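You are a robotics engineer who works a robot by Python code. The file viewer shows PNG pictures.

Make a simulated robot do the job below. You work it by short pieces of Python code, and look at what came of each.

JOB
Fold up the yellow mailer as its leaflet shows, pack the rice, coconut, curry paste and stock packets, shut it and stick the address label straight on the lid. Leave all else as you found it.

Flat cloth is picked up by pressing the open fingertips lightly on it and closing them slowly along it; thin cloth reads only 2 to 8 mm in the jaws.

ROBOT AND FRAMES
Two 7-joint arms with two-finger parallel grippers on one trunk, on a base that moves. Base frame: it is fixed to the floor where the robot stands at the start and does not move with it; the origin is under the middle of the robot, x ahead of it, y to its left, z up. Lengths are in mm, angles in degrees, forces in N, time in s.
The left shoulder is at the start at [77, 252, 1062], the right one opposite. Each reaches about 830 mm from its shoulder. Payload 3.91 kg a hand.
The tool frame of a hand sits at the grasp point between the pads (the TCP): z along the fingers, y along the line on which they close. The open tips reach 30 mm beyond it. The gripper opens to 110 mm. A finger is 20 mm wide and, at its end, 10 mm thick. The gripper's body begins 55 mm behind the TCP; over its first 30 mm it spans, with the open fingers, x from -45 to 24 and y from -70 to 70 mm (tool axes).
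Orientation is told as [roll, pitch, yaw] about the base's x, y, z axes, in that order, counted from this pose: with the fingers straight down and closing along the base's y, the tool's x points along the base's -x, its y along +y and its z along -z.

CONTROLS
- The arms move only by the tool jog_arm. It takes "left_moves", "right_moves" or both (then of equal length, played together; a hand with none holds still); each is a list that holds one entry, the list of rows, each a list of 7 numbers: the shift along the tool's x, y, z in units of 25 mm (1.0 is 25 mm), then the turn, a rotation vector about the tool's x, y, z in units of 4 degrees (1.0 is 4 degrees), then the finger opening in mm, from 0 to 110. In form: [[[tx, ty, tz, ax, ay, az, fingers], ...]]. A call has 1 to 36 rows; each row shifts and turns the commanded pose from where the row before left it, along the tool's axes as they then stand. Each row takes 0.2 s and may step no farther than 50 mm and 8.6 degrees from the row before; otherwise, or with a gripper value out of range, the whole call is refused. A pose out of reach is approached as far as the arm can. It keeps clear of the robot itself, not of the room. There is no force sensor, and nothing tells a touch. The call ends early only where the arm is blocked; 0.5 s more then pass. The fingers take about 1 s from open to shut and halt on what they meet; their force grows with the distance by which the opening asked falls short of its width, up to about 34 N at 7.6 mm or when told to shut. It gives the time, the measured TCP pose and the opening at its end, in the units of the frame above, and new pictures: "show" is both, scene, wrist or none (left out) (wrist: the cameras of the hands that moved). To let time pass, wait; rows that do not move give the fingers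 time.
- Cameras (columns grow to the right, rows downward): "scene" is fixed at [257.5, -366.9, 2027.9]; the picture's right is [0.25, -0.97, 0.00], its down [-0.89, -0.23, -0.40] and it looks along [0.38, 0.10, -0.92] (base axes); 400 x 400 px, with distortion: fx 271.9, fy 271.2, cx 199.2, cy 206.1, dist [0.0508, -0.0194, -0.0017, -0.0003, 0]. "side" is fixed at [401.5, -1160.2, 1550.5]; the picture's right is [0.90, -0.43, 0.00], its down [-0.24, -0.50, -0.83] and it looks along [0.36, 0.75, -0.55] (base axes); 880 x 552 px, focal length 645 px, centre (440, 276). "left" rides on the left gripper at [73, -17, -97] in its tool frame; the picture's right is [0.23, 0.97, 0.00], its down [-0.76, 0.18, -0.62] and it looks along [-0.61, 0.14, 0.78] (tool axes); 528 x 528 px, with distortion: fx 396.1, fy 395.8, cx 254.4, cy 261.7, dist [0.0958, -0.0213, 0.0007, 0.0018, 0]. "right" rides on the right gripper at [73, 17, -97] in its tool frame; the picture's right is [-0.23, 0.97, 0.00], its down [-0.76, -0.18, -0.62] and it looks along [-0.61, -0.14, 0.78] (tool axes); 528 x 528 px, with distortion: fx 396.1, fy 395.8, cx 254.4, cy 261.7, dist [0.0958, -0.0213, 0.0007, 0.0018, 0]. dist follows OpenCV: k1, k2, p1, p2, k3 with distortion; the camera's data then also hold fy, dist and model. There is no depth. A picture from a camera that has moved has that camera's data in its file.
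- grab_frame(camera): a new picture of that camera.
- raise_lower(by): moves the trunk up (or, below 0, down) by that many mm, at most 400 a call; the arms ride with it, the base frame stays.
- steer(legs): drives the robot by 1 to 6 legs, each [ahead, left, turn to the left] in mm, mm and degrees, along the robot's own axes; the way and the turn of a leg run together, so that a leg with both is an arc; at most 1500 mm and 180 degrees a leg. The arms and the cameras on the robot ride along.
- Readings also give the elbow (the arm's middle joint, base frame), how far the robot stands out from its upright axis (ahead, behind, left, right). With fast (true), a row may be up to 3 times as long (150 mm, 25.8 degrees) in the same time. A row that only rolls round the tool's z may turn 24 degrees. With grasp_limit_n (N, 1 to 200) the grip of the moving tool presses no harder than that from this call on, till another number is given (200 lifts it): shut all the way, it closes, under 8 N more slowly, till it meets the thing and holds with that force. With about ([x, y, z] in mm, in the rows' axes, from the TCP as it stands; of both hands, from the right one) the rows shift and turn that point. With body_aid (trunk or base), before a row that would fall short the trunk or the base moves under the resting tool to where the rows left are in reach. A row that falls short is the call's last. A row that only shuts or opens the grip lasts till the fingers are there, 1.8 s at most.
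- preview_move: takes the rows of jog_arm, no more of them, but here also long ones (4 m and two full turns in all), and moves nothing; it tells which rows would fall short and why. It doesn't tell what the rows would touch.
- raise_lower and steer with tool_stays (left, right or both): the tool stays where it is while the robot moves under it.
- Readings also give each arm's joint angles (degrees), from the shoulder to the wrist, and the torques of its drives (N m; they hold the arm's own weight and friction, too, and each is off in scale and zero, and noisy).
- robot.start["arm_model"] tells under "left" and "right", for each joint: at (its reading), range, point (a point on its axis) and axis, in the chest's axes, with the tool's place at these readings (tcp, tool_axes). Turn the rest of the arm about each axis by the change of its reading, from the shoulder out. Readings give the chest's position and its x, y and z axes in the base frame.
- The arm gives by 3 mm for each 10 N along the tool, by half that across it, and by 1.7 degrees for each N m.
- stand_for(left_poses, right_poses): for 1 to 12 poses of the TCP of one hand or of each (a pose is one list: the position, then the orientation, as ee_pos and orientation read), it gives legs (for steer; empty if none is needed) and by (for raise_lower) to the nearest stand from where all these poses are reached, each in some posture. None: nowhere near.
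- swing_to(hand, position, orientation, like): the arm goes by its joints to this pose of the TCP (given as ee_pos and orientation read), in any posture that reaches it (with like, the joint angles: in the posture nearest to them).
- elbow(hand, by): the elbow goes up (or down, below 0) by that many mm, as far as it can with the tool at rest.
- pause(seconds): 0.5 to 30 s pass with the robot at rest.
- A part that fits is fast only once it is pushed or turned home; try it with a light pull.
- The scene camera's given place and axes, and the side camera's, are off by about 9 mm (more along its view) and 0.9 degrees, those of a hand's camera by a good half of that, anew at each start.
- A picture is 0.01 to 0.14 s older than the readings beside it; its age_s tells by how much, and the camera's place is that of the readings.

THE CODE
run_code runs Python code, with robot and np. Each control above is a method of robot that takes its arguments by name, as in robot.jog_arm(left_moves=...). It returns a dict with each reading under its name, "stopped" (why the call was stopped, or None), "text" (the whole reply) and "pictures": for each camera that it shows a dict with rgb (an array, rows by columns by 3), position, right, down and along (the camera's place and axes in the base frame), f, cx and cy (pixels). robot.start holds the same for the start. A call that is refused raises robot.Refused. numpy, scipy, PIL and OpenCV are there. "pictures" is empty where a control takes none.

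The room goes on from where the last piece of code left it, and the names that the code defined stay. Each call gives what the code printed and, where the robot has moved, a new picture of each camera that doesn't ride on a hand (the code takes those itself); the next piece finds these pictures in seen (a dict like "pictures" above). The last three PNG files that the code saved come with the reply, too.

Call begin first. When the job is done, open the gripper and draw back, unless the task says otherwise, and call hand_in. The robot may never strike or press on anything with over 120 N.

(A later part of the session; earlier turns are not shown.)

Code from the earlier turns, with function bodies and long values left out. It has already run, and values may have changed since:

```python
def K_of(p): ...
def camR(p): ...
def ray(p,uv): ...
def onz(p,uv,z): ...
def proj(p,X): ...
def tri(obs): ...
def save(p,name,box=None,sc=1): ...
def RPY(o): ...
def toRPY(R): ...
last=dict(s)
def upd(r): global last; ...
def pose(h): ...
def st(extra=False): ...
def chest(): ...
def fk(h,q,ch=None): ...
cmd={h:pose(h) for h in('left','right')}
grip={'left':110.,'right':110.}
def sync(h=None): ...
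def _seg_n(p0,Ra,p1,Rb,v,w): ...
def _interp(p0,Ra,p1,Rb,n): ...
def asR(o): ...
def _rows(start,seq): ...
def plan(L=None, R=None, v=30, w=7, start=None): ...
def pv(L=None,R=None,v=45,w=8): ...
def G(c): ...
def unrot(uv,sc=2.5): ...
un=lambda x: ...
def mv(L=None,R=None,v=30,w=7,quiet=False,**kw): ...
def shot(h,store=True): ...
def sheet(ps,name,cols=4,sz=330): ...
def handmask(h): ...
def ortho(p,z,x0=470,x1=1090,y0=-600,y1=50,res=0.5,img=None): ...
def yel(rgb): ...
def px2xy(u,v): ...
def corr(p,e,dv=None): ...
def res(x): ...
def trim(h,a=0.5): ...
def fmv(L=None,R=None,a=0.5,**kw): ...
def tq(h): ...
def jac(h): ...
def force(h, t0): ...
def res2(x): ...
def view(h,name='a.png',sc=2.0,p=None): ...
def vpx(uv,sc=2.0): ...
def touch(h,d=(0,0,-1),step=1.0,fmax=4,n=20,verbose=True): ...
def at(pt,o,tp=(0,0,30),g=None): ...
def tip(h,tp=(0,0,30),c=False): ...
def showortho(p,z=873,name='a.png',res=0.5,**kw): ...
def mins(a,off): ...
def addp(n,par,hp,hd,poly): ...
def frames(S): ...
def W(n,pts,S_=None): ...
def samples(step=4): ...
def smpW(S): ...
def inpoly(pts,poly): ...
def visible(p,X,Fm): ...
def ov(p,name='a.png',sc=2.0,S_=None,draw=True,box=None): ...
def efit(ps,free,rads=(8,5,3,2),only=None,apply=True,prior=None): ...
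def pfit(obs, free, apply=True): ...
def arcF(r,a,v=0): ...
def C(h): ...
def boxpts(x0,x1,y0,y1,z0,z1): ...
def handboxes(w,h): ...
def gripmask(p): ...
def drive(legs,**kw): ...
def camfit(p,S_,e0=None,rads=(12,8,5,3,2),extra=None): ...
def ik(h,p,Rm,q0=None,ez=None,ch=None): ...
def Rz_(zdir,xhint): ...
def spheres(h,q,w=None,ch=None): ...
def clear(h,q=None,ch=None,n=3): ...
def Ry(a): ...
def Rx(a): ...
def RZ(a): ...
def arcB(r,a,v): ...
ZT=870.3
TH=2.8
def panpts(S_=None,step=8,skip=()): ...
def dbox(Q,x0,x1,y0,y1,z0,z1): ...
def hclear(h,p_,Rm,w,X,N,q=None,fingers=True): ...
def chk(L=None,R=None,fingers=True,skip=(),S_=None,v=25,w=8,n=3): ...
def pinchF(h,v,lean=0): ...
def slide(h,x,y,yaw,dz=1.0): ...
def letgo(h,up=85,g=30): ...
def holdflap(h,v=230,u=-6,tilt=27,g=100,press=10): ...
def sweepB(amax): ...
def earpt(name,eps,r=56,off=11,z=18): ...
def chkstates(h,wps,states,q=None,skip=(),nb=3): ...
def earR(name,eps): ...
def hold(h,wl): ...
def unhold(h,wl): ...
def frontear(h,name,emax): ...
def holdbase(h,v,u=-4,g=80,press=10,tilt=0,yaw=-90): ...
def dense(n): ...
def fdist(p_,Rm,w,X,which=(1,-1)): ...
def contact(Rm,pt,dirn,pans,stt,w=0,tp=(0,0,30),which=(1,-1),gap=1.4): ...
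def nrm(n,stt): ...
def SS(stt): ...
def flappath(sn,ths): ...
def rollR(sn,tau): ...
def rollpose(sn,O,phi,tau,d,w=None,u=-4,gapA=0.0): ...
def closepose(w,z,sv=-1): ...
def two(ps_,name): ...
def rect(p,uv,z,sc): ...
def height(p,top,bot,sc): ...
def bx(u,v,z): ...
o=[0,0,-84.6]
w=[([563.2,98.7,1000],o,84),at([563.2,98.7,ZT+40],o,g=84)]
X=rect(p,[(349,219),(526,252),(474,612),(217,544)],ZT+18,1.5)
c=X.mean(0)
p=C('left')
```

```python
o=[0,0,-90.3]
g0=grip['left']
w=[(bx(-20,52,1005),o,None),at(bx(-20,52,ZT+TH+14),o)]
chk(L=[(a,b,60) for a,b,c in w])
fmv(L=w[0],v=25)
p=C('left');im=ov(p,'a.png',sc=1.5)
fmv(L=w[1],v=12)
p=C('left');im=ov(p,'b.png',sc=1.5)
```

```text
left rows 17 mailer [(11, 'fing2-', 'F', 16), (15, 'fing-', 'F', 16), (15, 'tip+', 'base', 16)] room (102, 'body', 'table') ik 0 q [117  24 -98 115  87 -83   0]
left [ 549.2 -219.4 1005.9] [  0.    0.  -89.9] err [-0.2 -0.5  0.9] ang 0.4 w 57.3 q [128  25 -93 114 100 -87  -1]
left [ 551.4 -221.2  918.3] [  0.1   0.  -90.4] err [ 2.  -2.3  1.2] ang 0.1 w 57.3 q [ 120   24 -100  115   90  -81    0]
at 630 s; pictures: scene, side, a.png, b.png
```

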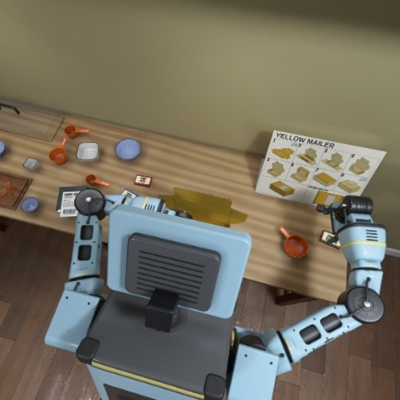

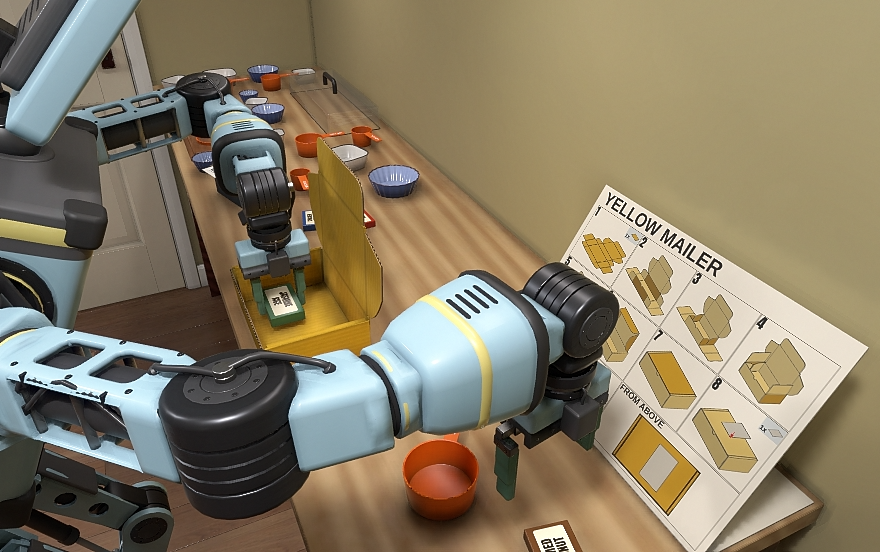

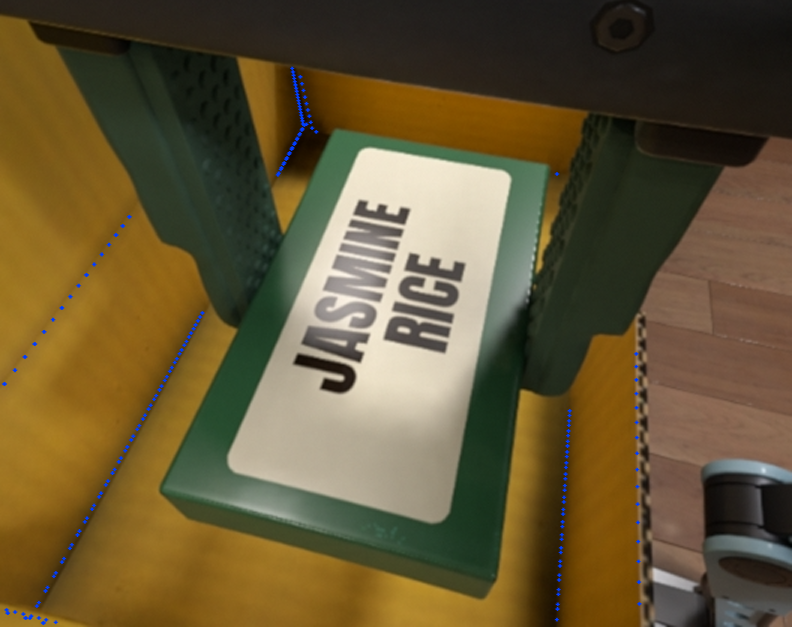

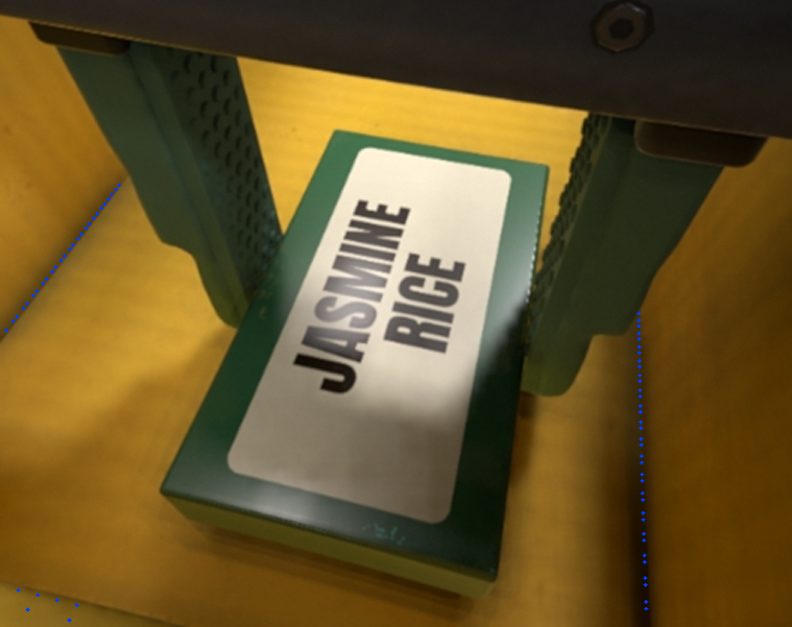

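```python
mv(L=(bx(-21,53,906.3),),v=5)
mv(L=(None,None,67),quiet=True);upd(robot.pause(seconds=0.5))
fmv(L=(bx(-20,53,1005),),v=15)
p=C('left');im=ov(p,'a.png',sc=1.5)
w=[([560,0,1010],[0,0,-60],104),([700,40,1010],[0,0,0],104)]
if chk(L=w)>10: fmv(L=w)
o=[0,0,-101.5]
w=[([711,-824,1000],o,82),at([711,-824,ZT+40],o,g=82)]
if chk(R=w)>10:
    fmv(R=w[0]);fmv(R=w[1],v=15)
p=C('right');im=ov(p,'b.png',sc=1.5,draw=False)
```

```text
left [ 548.6 -217.9  907.1] [  0.1   0.  -90.4] err [0.2 0.  0.8] ang 0.1 w 57.3 q [ 119   24 -101  115   88  -80    1]
left [ 549.  -218.6 1005.9] [  0.1  -0.1 -90.4] err [-0.4 -0.7  0.9] ang 0.1 w 67.3 q [128  25 -93 115 101 -88  -1]
left rows 17 mailer [(16, 'body', 'DL', 5), (24, 'body', 'lid', 2), (25, 'fing2+', 'DL', 3)] room (173, 'body', 'rice') ik 0 q [129  49 -99  88  98 -91  39]
left [ 701.    40.9 1010.3] [-0.2  0.2 -0.1] err [1.  0.9 0.3] ang 0.3 w 104.7 q [128  50 -98  88  98 -91  38]
right rows 6 mailer [(249, 'cam', 'DR', 0), (280, 'stalk', 'DR', 0), (296, 'fore0.6', 'DR', 0)] room (91, 'body', 'coco') ik 0 q [ 125   58 -108   60  -81   83  -78]
right [ 711.9 -823.7  998.8] [   0.2   -0.1 -101.5] err [ 0.9  0.3 -1.2] ang 0.2 w 81.7 q [ 130   58 -106   59  -82   90  -78]
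right [ 711.8 -823.   940.5] [   0.2   -0.2 -101.4] err [0.8 1.  0.2] ang 0.3 w 81.7 q [ 124   58 -106   60  -82   83  -78]
at 640 s; pictures: scene, side, a.png, b.png
```

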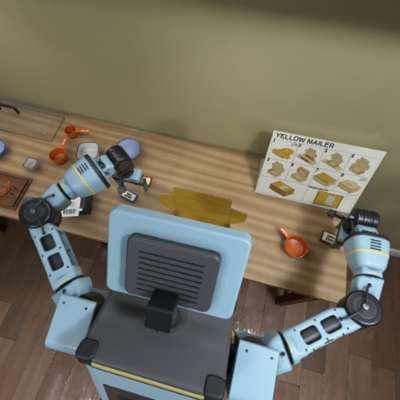

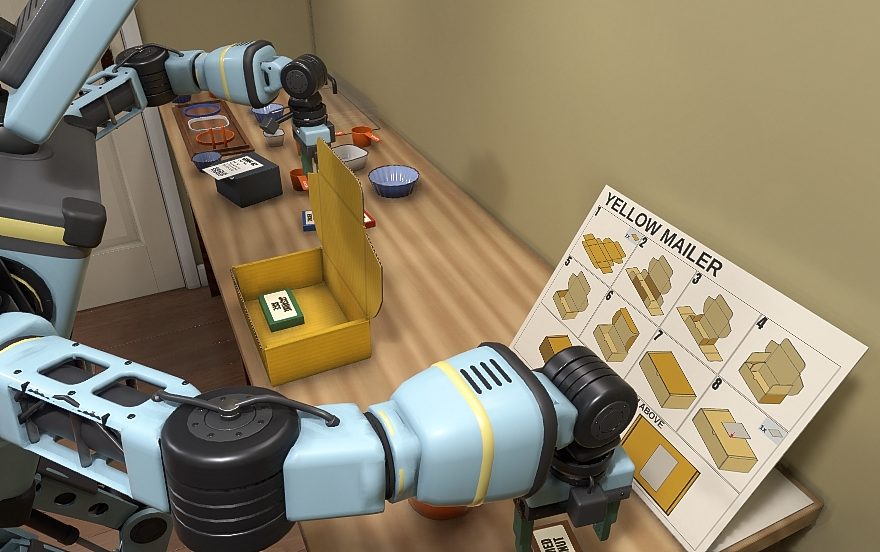

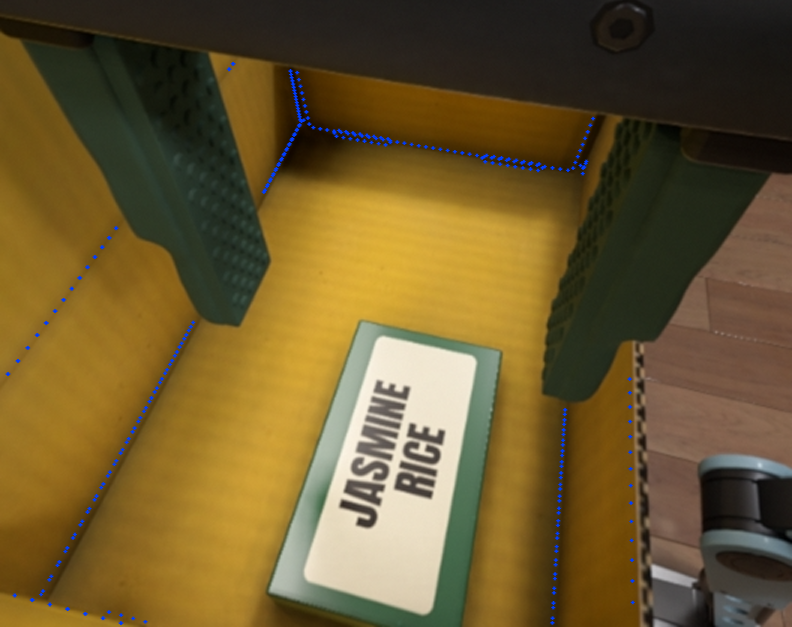

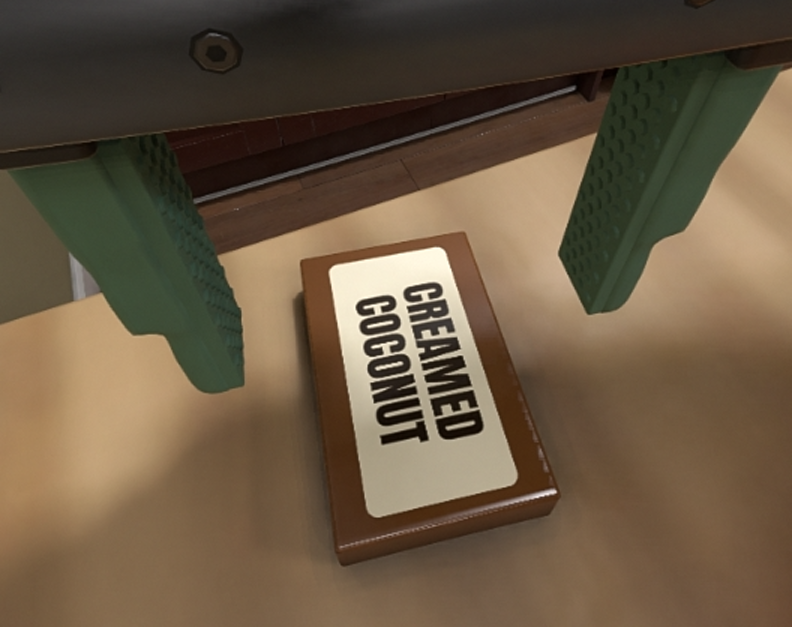

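```python
X=rect(p,[(302,258),(466,231),(560,492),(337,553)],ZT+15.5,1.5);c=X.mean(0)
mv(R=at([c[0],c[1],ZT+3.5],o,g=82),v=8)
mv(R=(None,None,0),grasp_limit_n=18);upd(robot.pause(seconds=0.6));print(last['right_gripper_width'])
zc=pose('right')[0][2]
fmv(R=([c[0],c[1],1010],),v=15)
p=C('right');im=ov(p,'a.png',sc=1.5,draw=False)
o=[0,0,-90.3]
w=[([550,-620,1010],o,None),(bx(-20,-52,1005),o,None),at(bx(-20,-52,ZT+TH+14),o)]
if chk(R=[(a,b,58) for a,b,c in w])>5 and 50<last['right_gripper_width']<58:
    fmv(R=w[:2],v=25)
    p=C('right');im=ov(p,'b.png',sc=1.5)
```

```text
z 885.8 c [ 711.7 -824.9  885.8] sides [54.6, 83.7, 54.7, 85.8] ang [167.2, 78.0, -10.5, -102.1]
right [ 710.1 -826.7  904. ] [   0.     0.2 -101.4] err [-1.6 -1.8  0.2] ang 0.2 w 81.7 q [ 119   58 -106   58  -81   79  -79]
right [ 710.1 -826.5  903.9] [  -0.2    0.  -101.4] err [-1.6 -1.6  0.1] ang 0.2 w 54.5 q [ 119   57 -106   58  -81   80  -79]
54.5
right [ 710.9 -824.1 1010.4] [  -0.2    0.  -101.4] err [-0.8  0.8  0.4] ang 0.2 w 54.5 q [ 129   57 -103   58  -83   93  -79]
right rows 27 mailer [(12, 'fing2-', 'F', 26), (15, 'tip+', 'base', 26), (15, 'tip-', 'base', 26)] room (102, 'body', 'table') ik 0 q [ 124   21 -104  114  -88   76    2]
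right [ 549.1 -323.6 1005.7] [  0.2   0.1 -90.4] err [ 0.2 -0.7  0.7] ang 0.2 w 54.5 q [128  22 -98 113 -79  82  -1]
at 651 s; pictures: scene, side, a.png, b.png
```

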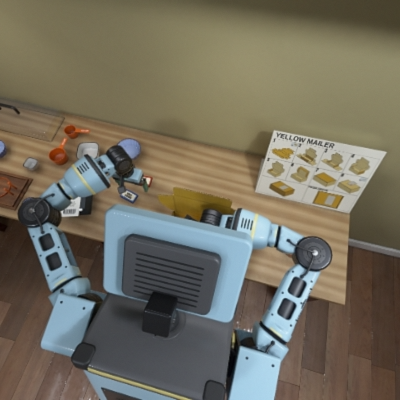

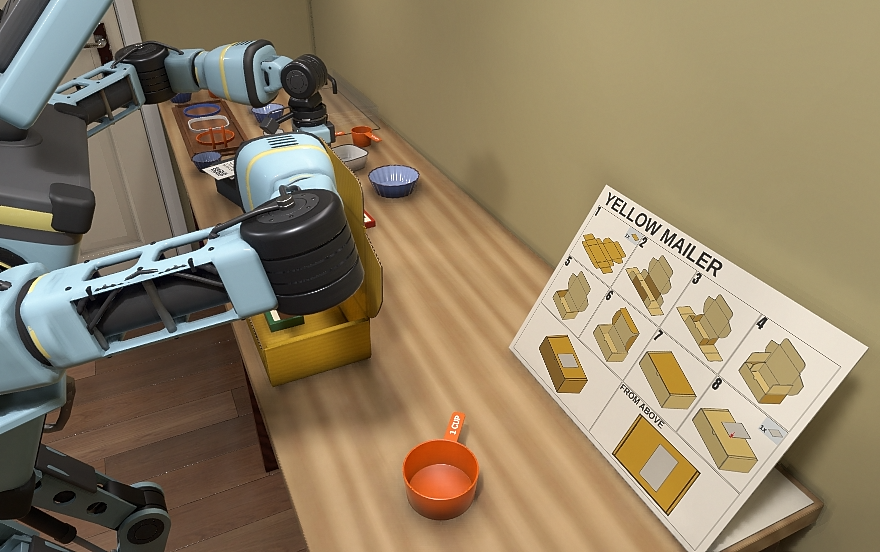

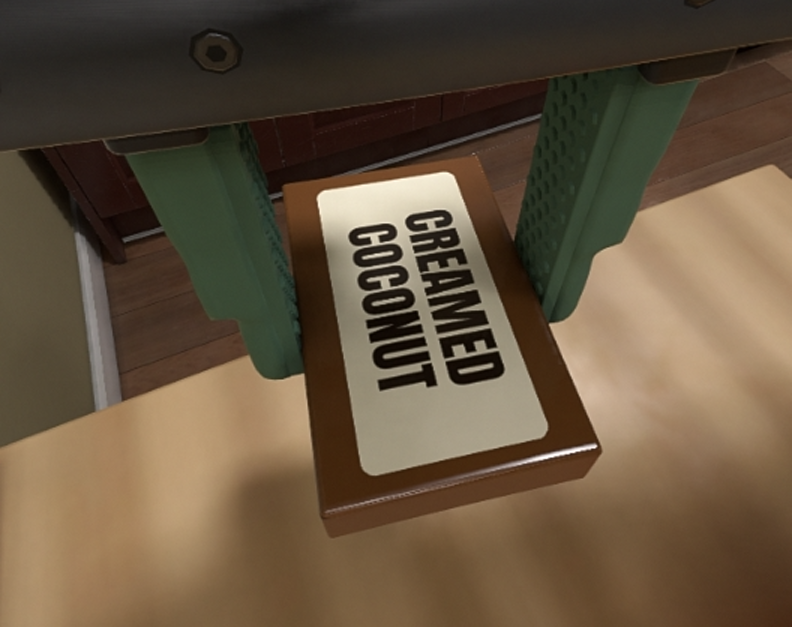

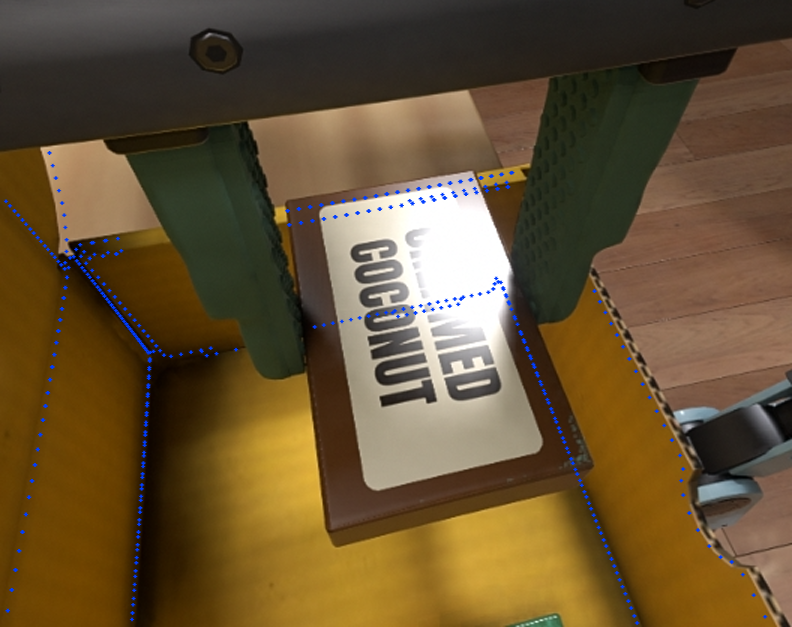

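```python
mv(R=(None,None,0),grasp_limit_n=200,quiet=True)
fmv(R=at(bx(-20,-52,ZT+TH+14),o),v=15)
p=C('right');im=ov(p,'a.png',sc=1.5,draw=False)
mv(R=(bx(-20,-52,908.5),),v=5)
mv(R=(None,None,65),quiet=True);upd(robot.pause(seconds=0.5))
fmv(R=(bx(-20,-52,1005),),v=15)
p=C('right');im=ov(p,'b.png',sc=1.5)
w=[([545,-520,1030],o,None)]
if chk(R=w)>10: fmv(R=w)
o=[0,-15,3]
w=[at([788,46.6,ZT+100],o,g=100),at([788,46.6,ZT+40],o,g=100)]
if chk(L=w)>10:
    fmv(L=w[0]);fmv(L=w[1],v=15)
p=C('left');im=ov(p,'c.png',sc=1.5,draw=False)
```

```text
right [ 549.4 -322.2  918.5] [  0.2   0.1 -90.4] err [0.5 0.7 1.4] ang 0.2 w 54.1 q [ 121   21 -104  113  -90   77    1]
right [ 550.7 -322.6  914.7] [  0.    0.5 -90.3] err [1.8 0.3 6.2] ang 0.5 w 54.1 q [ 121   22 -104  113  -90   77    1]
right [ 549.6 -323.8 1005.8] [ -0.1  -0.1 -90.2] err [ 0.7 -0.9  0.8] ang 0.3 w 65.1 q [129  23 -95 113 -79  86   0]
right rows 8 mailer [(34, 'body', 'DR', 0), (34, 'body', 'lid', 1), (37, 'tip+', 'SR', 1)] room (173, 'body', 'handle') ik 0 q [132  57 -95 125 -78  92 -22]
right [ 544.7 -520.5 1029.3] [  0.    0.  -90.2] err [-0.3 -0.5 -0.7] ang 0.1 w 65.1 q [131  57 -94 125 -78  93 -22]
left rows 7 mailer [(78, 'body', 'DL', 0), (86, 'fing2-', 'DL', 0), (92, 'fing-', 'DL', 0)] room (98, 'body', 'stock') ik 0 q [118  45 -97  80  83 -73  39]
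left [780.2  48.  997.4] [  0.  -14.8   3. ] err [-0.   1.8 -1.9] ang 0.2 w 100.5 q [124  46 -97  80  87 -78  38]
left [781.3  45.1 939.8] [  0.1 -15.3   2.9] err [ 1.1 -1.1  0.5] ang 0.3 w 100.5 q [118  46 -98  80  83 -73  40]
at 661 s; pictures: scene, side, a.png, b.png, c.png
```

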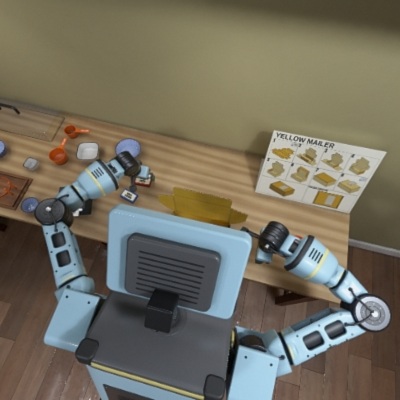

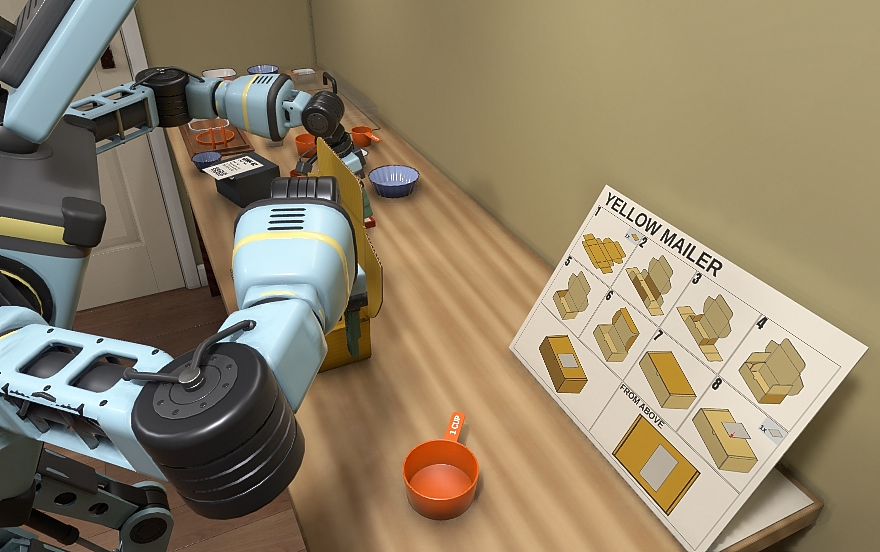

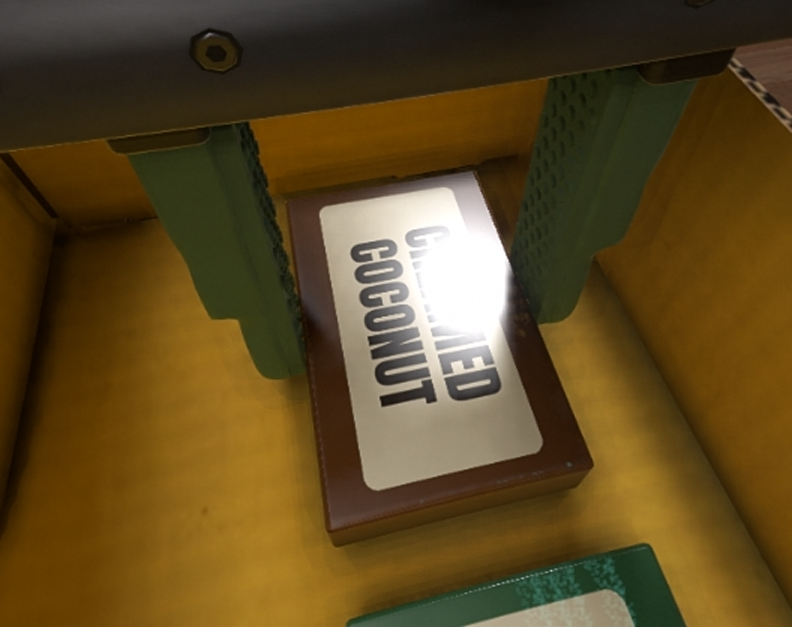

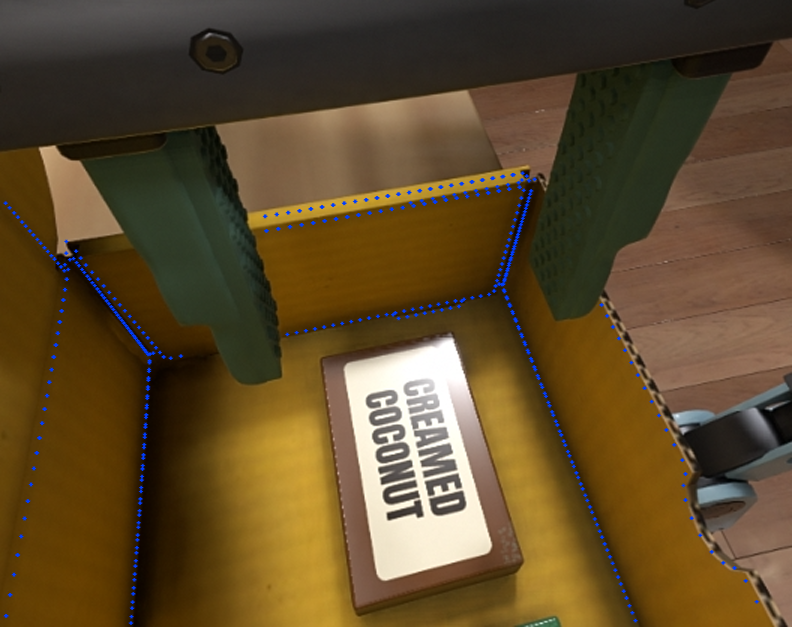

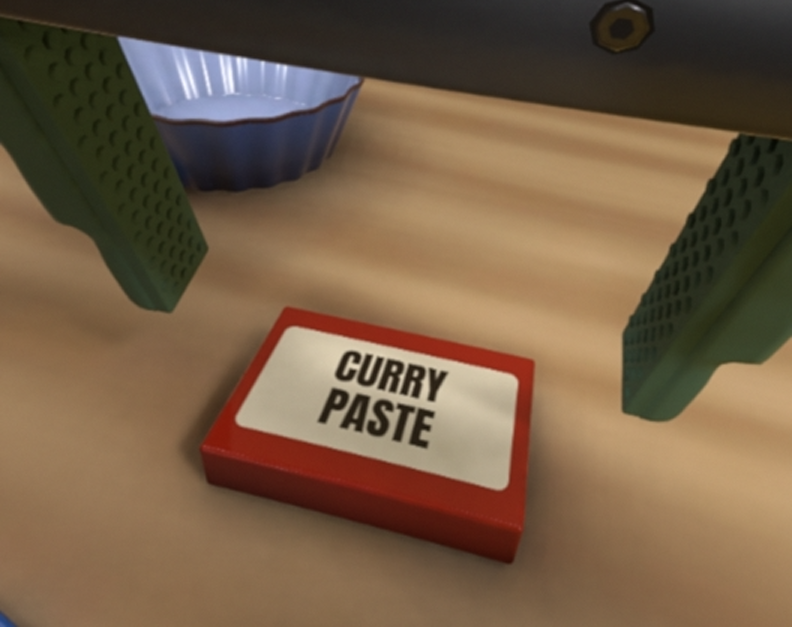

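```python
print(height(p,(200,447),(208,484),1.5),height(p,(522,528),(515,562),1.5))
X=rect(p,[(287,307),(535,359),(522,528),(200,447)],ZT+13,1.5);c=X.mean(0)
mv(L=at([c[0]+2,c[1],ZT+4.2],o,g=100),v=8)
mv(L=(None,None,0),grasp_limit_n=200);upd(robot.pause(seconds=0.6));print(last['left_gripper_width'])
zc=tip('left')[2];print(zc)
p=C('left');im=ov(p,'a.png',sc=1.5,draw=False)
fmv(L=at([c[0]+2,c[1],ZT+40],o),v=12)
p=C('left');im=ov(p,'b.png',sc=1.5,draw=False)
```

```text
14.9 13.7
z 883.3 c [788.9  47.4 883.3] sides [74.6, 49.4, 75.1, 49.1] ang [-86.8, -177.6, 93.0, 1.8]
left [782.8  47.3 903.7] [  0.1 -15.3   2.9] err [-0.3  0.3  0.2] ang 0.3 w 100.5 q [115  45 -98  79  81 -69  40]
left [782.9  47.4 903.5] [ -0.1 -14.8   2.9] err [-0.2  0.4  0. ] ang 0.3 w 74.0 q [115  45 -98  78  81 -70  39]
74.0
874.4953425185419
left [781.4  48.2 939.4] [  0.  -14.7   3.2] err [-1.7  1.2  0.1] ang 0.4 w 74.0 q [117  45 -96  79  82 -73  39]
at 665 s; pictures: scene, side, a.png, b.png
```

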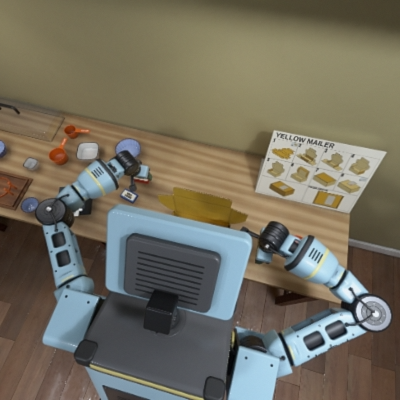

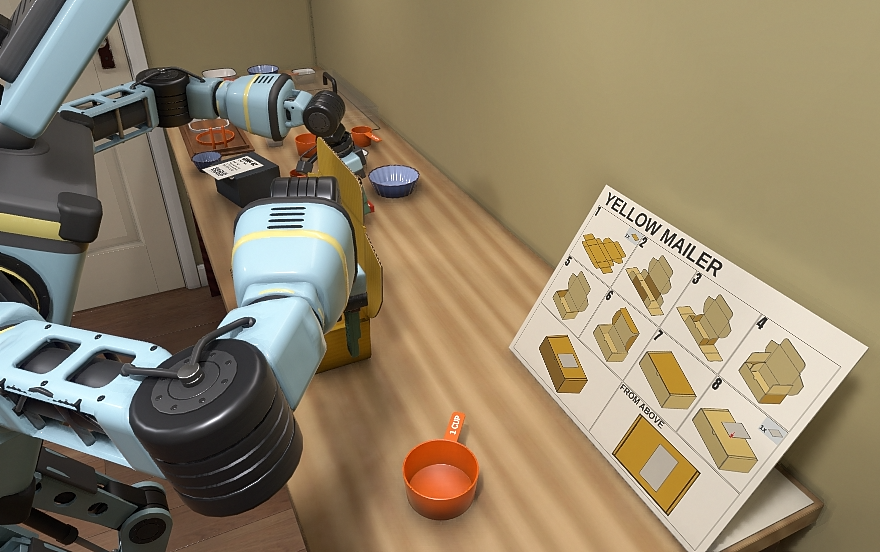

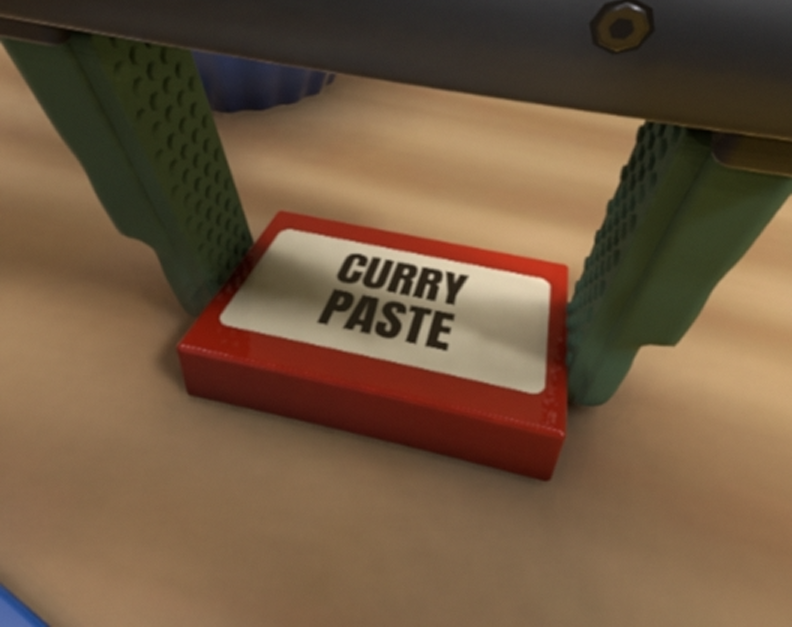

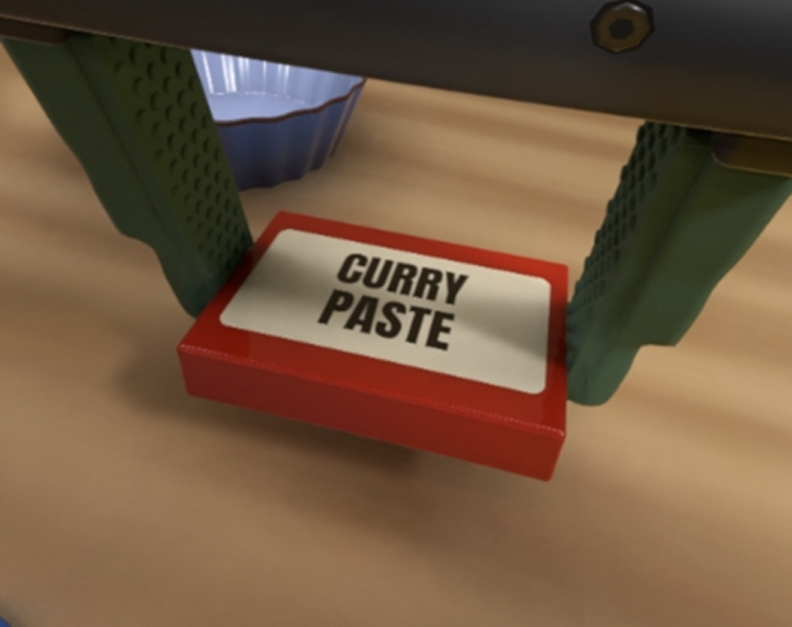

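```python
def carry(u,v,g,dzc):
    o=[0,-15,-0.3];tp_=tip('left')
    w=[at([tp_[0],tp_[1],ZT+105],cmd['left'][1]),at([595,20,ZT+105],o),at(bx(25,v,ZT+105),o),at(bx(u,v,ZT+95),o),at(bx(u,v,ZT+TH+dzc+10),o)]
    if chk(L=[(a,b,g) for a,b,c in w])>3:
        fmv(L=w[:3],v=22);p=C('left');ov(p,'a.png',sc=1.5)
        fmv(L=w[3],v=15);fmv(L=w[4],v=12);p=C('left');ov(p,'b.png',sc=1.5,draw=False)
carry(44,44,76,4.2)
```

```text
left rows 26 mailer [(13, 'tip+', 'base', 25), (13, 'tip-', 'base', 25), (15, 'fing2+', 'IL', 25)] room (93, 'body', 'table') ik 0 q [ 117   23 -100  112   72  -81   92]
left [ 587.6 -227.6 1004. ] [  0.  -15.2  -0.3] err [ 1.  -0.5 -0.3] ang 0.2 w 74.0 q [128  24 -92 116  85 -88  93]
left [ 607.  -228.3  993.9] [ -0.1 -15.3  -0.4] err [ 1.4 -1.1 -0.4] ang 0.3 w 74.0 q [127  24 -93 113  84 -87  90]
left [ 604.5 -227.9  916.6] [ -0.1 -15.3  -0.3] err [-1.1 -0.7  0.3] ang 0.3 w 74.0 q [119  23 -99 113  73 -82  92]
at 673 s; pictures: scene, side, a.png, b.png
```

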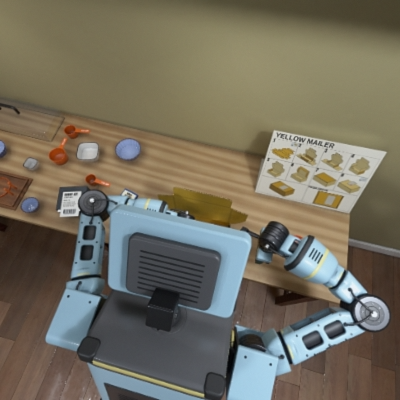

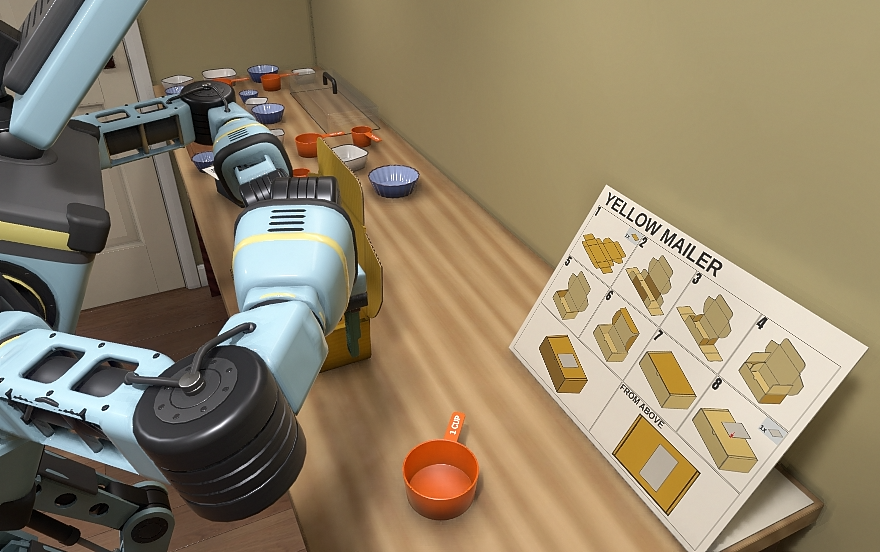

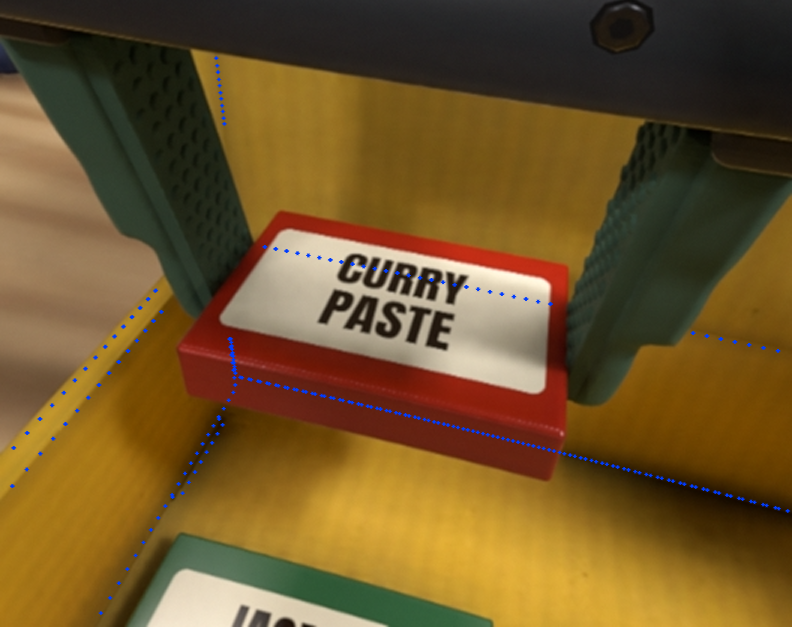

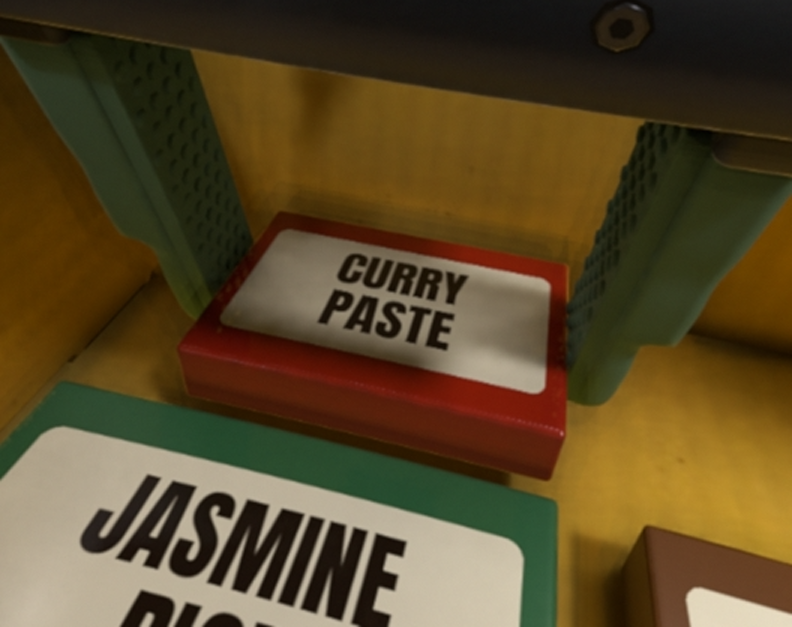

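```python
def drop(u,v,g,dzc):
    o=[0,-15,-0.3]
    mv(L=at(bx(u,v,ZT+TH+dzc-0.3),o),v=5)
    mv(L=(None,None,g),quiet=True);upd(robot.pause(seconds=0.5))
    fmv(L=[at(bx(u,v,ZT+60),o),at(bx(25,v,ZT+105),o)],v=15)
drop(44,44,83,4.2)
p=C('left');ov(p,'a.png',sc=1.5)
o=[0,-15,-14.5]
w=[at([595,20,ZT+105],[0,-15,0],g=94),at([696,83.2,ZT+105],o,g=94),at([696,83.2,ZT+40],o,g=94)]
if chk(L=w)>10:
    fmv(L=w[:2]);fmv(L=w[2],v=15)
p=C('left');im=ov(p,'c.png',sc=1.5,draw=False)
```

```text
left [ 604.8 -225.3  907.1] [ -0.1 -14.6  -0.4] err [-0.8  1.9  1.1] ang 0.4 w 74.0 q [ 118   23 -100  113   73  -81   92]
left [ 586.9 -226.8 1003.7] [ -0.2 -14.6  -0.4] err [ 0.3  0.3 -0.6] ang 0.5 w 83.0 q [128  24 -91 116  86 -89  92]
left rows 18 mailer [(28, 'tip+', 'SL', 0), (28, 'tip-', 'SL', 4), (36, 'body', 'DL', 2)] room (90, 'body', 'disp') ik 0 q [120  65 -95 102  84 -73  25]
left [ 689.    85.1 1008.2] [ -0.2 -15.  -14. ] err [ 0.5 -0.   3.9] ang 0.5 w 94.2 q [123  64 -91 102  88 -81  24]
left [686.4  85.3 940.6] [  0.3 -14.7 -14.5] err [-2.1  0.2  1.3] ang 0.4 w 94.2 q [117  64 -94 102  83 -73  25]
at 681 s; pictures: scene, side, a.png, c.png
```

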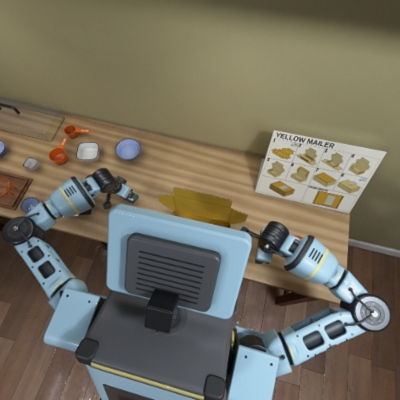

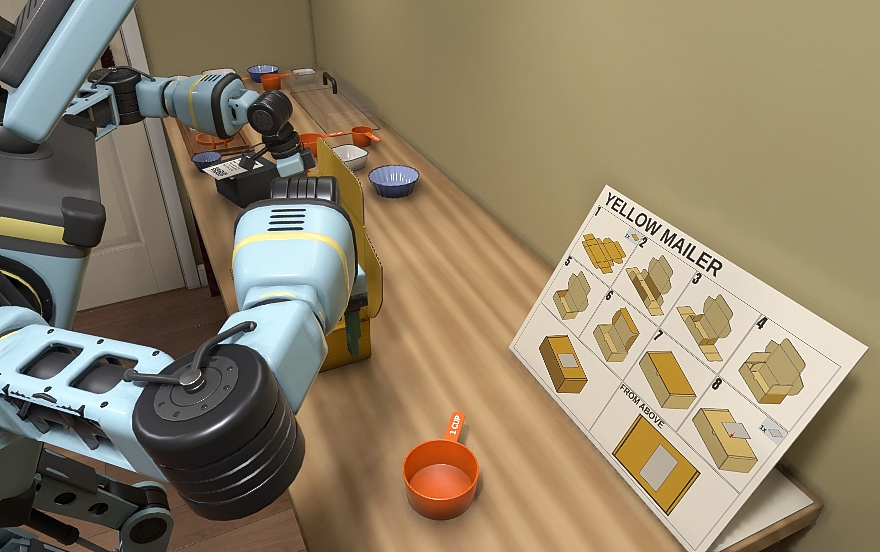

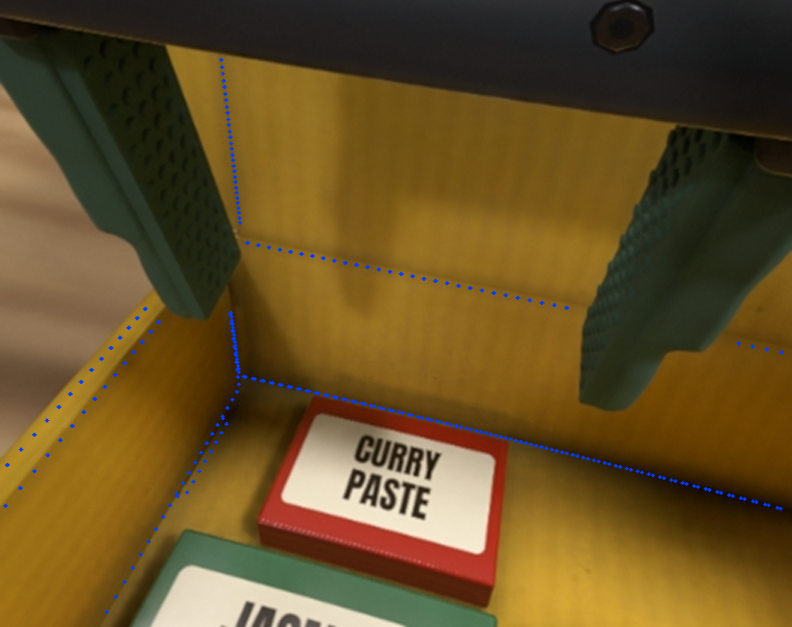

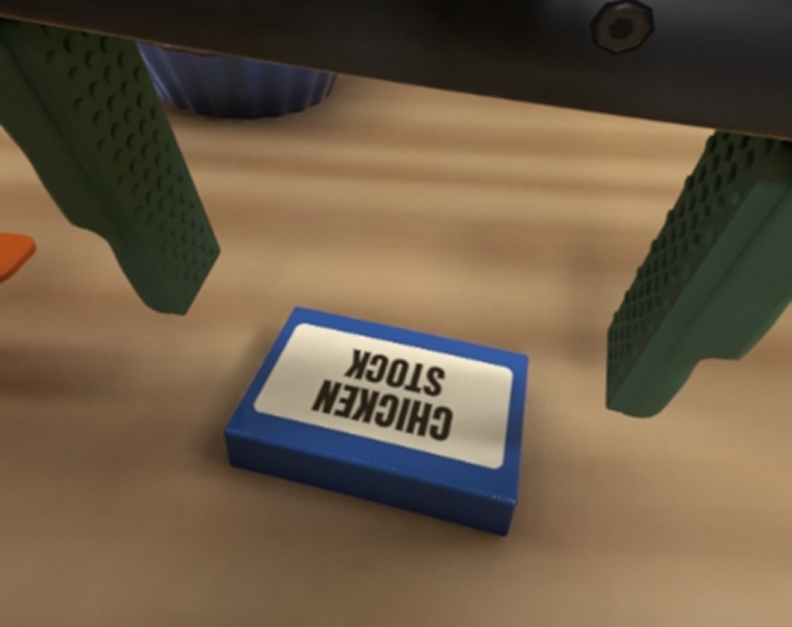

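```python
X=rect(p,[(297,307),(528,355),(515,502),(225,430)],ZT+13.5,1.5);c=X.mean(0)
fmv(R=([580,-600,1040],),quiet=True)
mv(L=at([c[0]+2,c[1]-0.5,ZT+4.2],o,g=90),v=8)
mv(L=(None,None,0));upd(robot.pause(seconds=0.6));print(last['left_gripper_width'])
zc=tip('left')[2]-ZT;print(zc)
fmv(L=at([c[0]+2,c[1],ZT+40],o),v=12)
if 64<last['left_gripper_width']<73: carry(44,-48,71,zc)
```

```text
z 883.8 c [697.1  83.4 883.8] sides [69.8, 44.7, 70.1, 44.3] ang [-104.1, 165.3, 75.5, -15.1]
left [690.5  85.3 903.2] [  0.2 -14.7 -14.5] err [-1.1  0.4 -0.3] ang 0.4 w 89.8 q [112  63 -95 100  80 -69  25]
left [690.5  85.1 903.2] [  0.2 -14.7 -14.5] err [-1.1  0.2 -0.3] ang 0.4 w 68.8 q [112  63 -95 100  80 -69  25]
68.8
3.8821442045085632
left [691.3  85.4 939.8] [  0.2 -14.7 -14.5] err [-0.3  0.   0.5] ang 0.4 w 68.8 q [118  64 -95 101  84 -72  24]
left rows 27 mailer [(12, 'fing2-', 'IR', 26), (13, 'tip+', 'base', 26), (13, 'tip-', 'base', 26)] room (93, 'body', 'table') ik 0 q [118   7 -99 100  75 -82  95]
left [ 586.6 -319.  1002.6] [ -0.1 -15.1  -0.4] err [ 0.4  0.1 -1.7] ang 0.2 w 68.8 q [125   8 -92 104  83 -89  96]
left [ 603.2 -319.9  993.2] [ -0.2 -15.   -0.4] err [-2.  -0.7 -1.1] ang 0.2 w 68.8 q [124   8 -93 100  82 -88  93]
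left [ 604.7 -318.6  915.5] [ -0.2 -15.2  -0.1] err [-0.5  0.6 -0.5] ang 0.3 w 68.8 q [117   7 -99 100  74 -82  95]
at 695 s; pictures: scene, side, a.png, b.png
```

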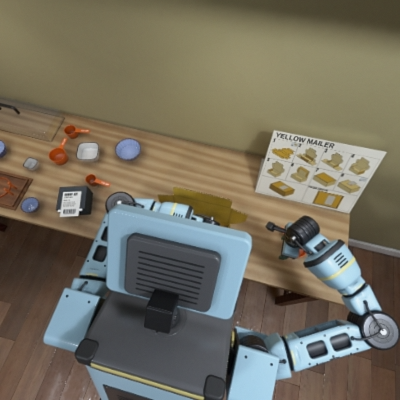

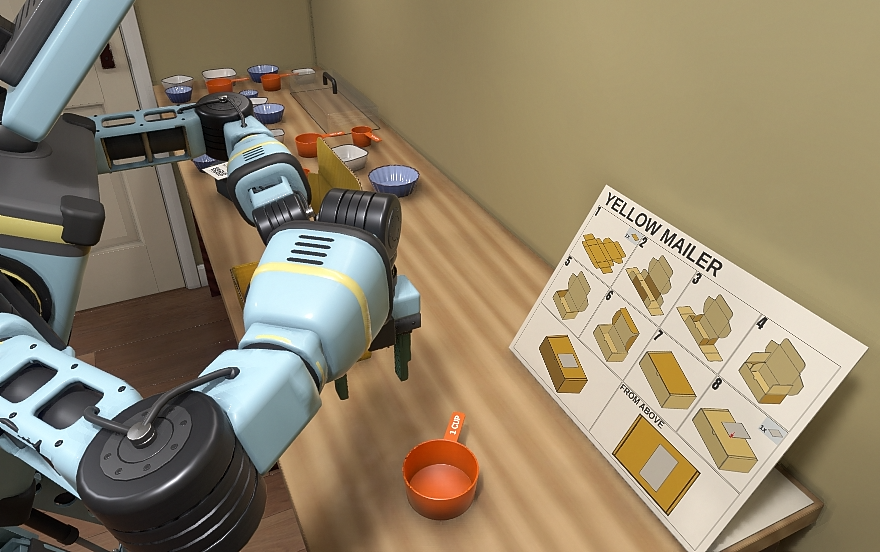

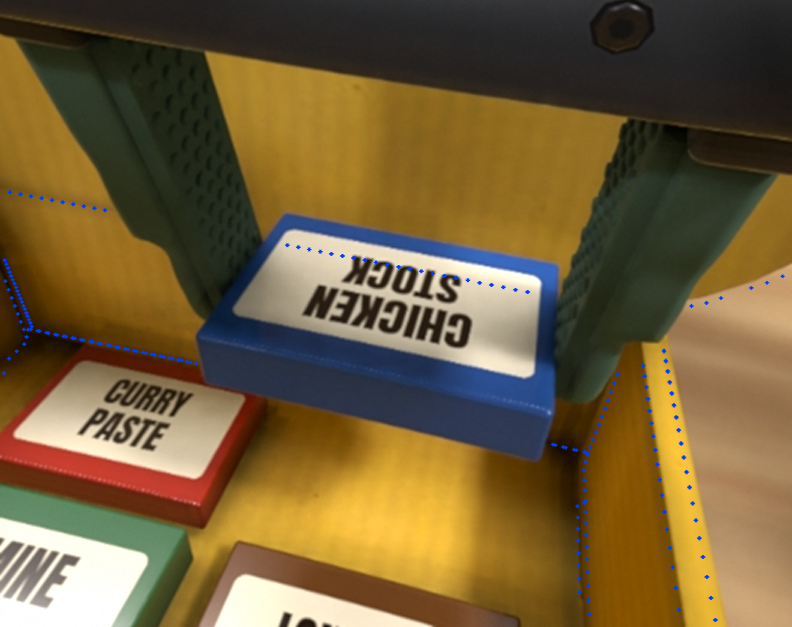

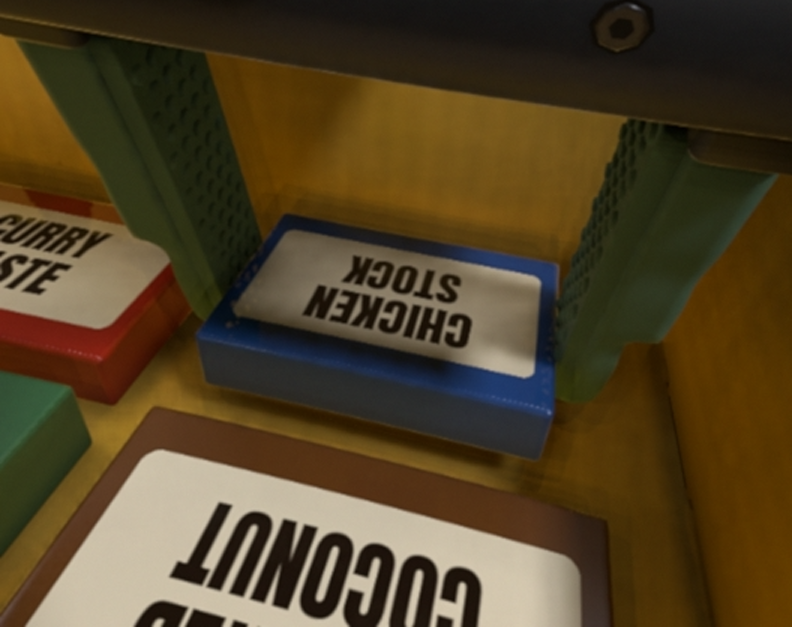

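```python
drop(44,-48,77,zc)
w=[([560,-285,1085],[0,0,0],110)]
if chk(L=w)>10: fmv(L=w)
p=C('left');ov(p,'a.png',sc=2)
```

```text
left [ 605.3 -318.8  906. ] [  0.5 -15.   -0.3] err [0.1 0.4 0.3] ang 0.5 w 68.8 q [ 116    7 -100   99   73  -82   95]
left [ 585.9 -318.  1004.9] [  0.4 -15.   -0.2] err [-0.3  1.1  0.6] ang 0.4 w 76.9 q [124   8 -91 103  83 -90  96]
left rows 4 mailer [(40, 'body', 'lid', 0), (44, 'body', 'T', 1), (50, 'tip-', 'SR', 0)] room (203, 'body', 'table') ik 0 q [128  12 -81 100 104 -99  90]
left [ 561.3 -284.7 1084.3] [-0.1 -0.1 -0.3] err [ 1.3  0.3 -0.7] ang 0.3 w 109.9 q [128  12 -82 100 104 -98  90]
at 700 s; pictures: scene, side, a.png
```

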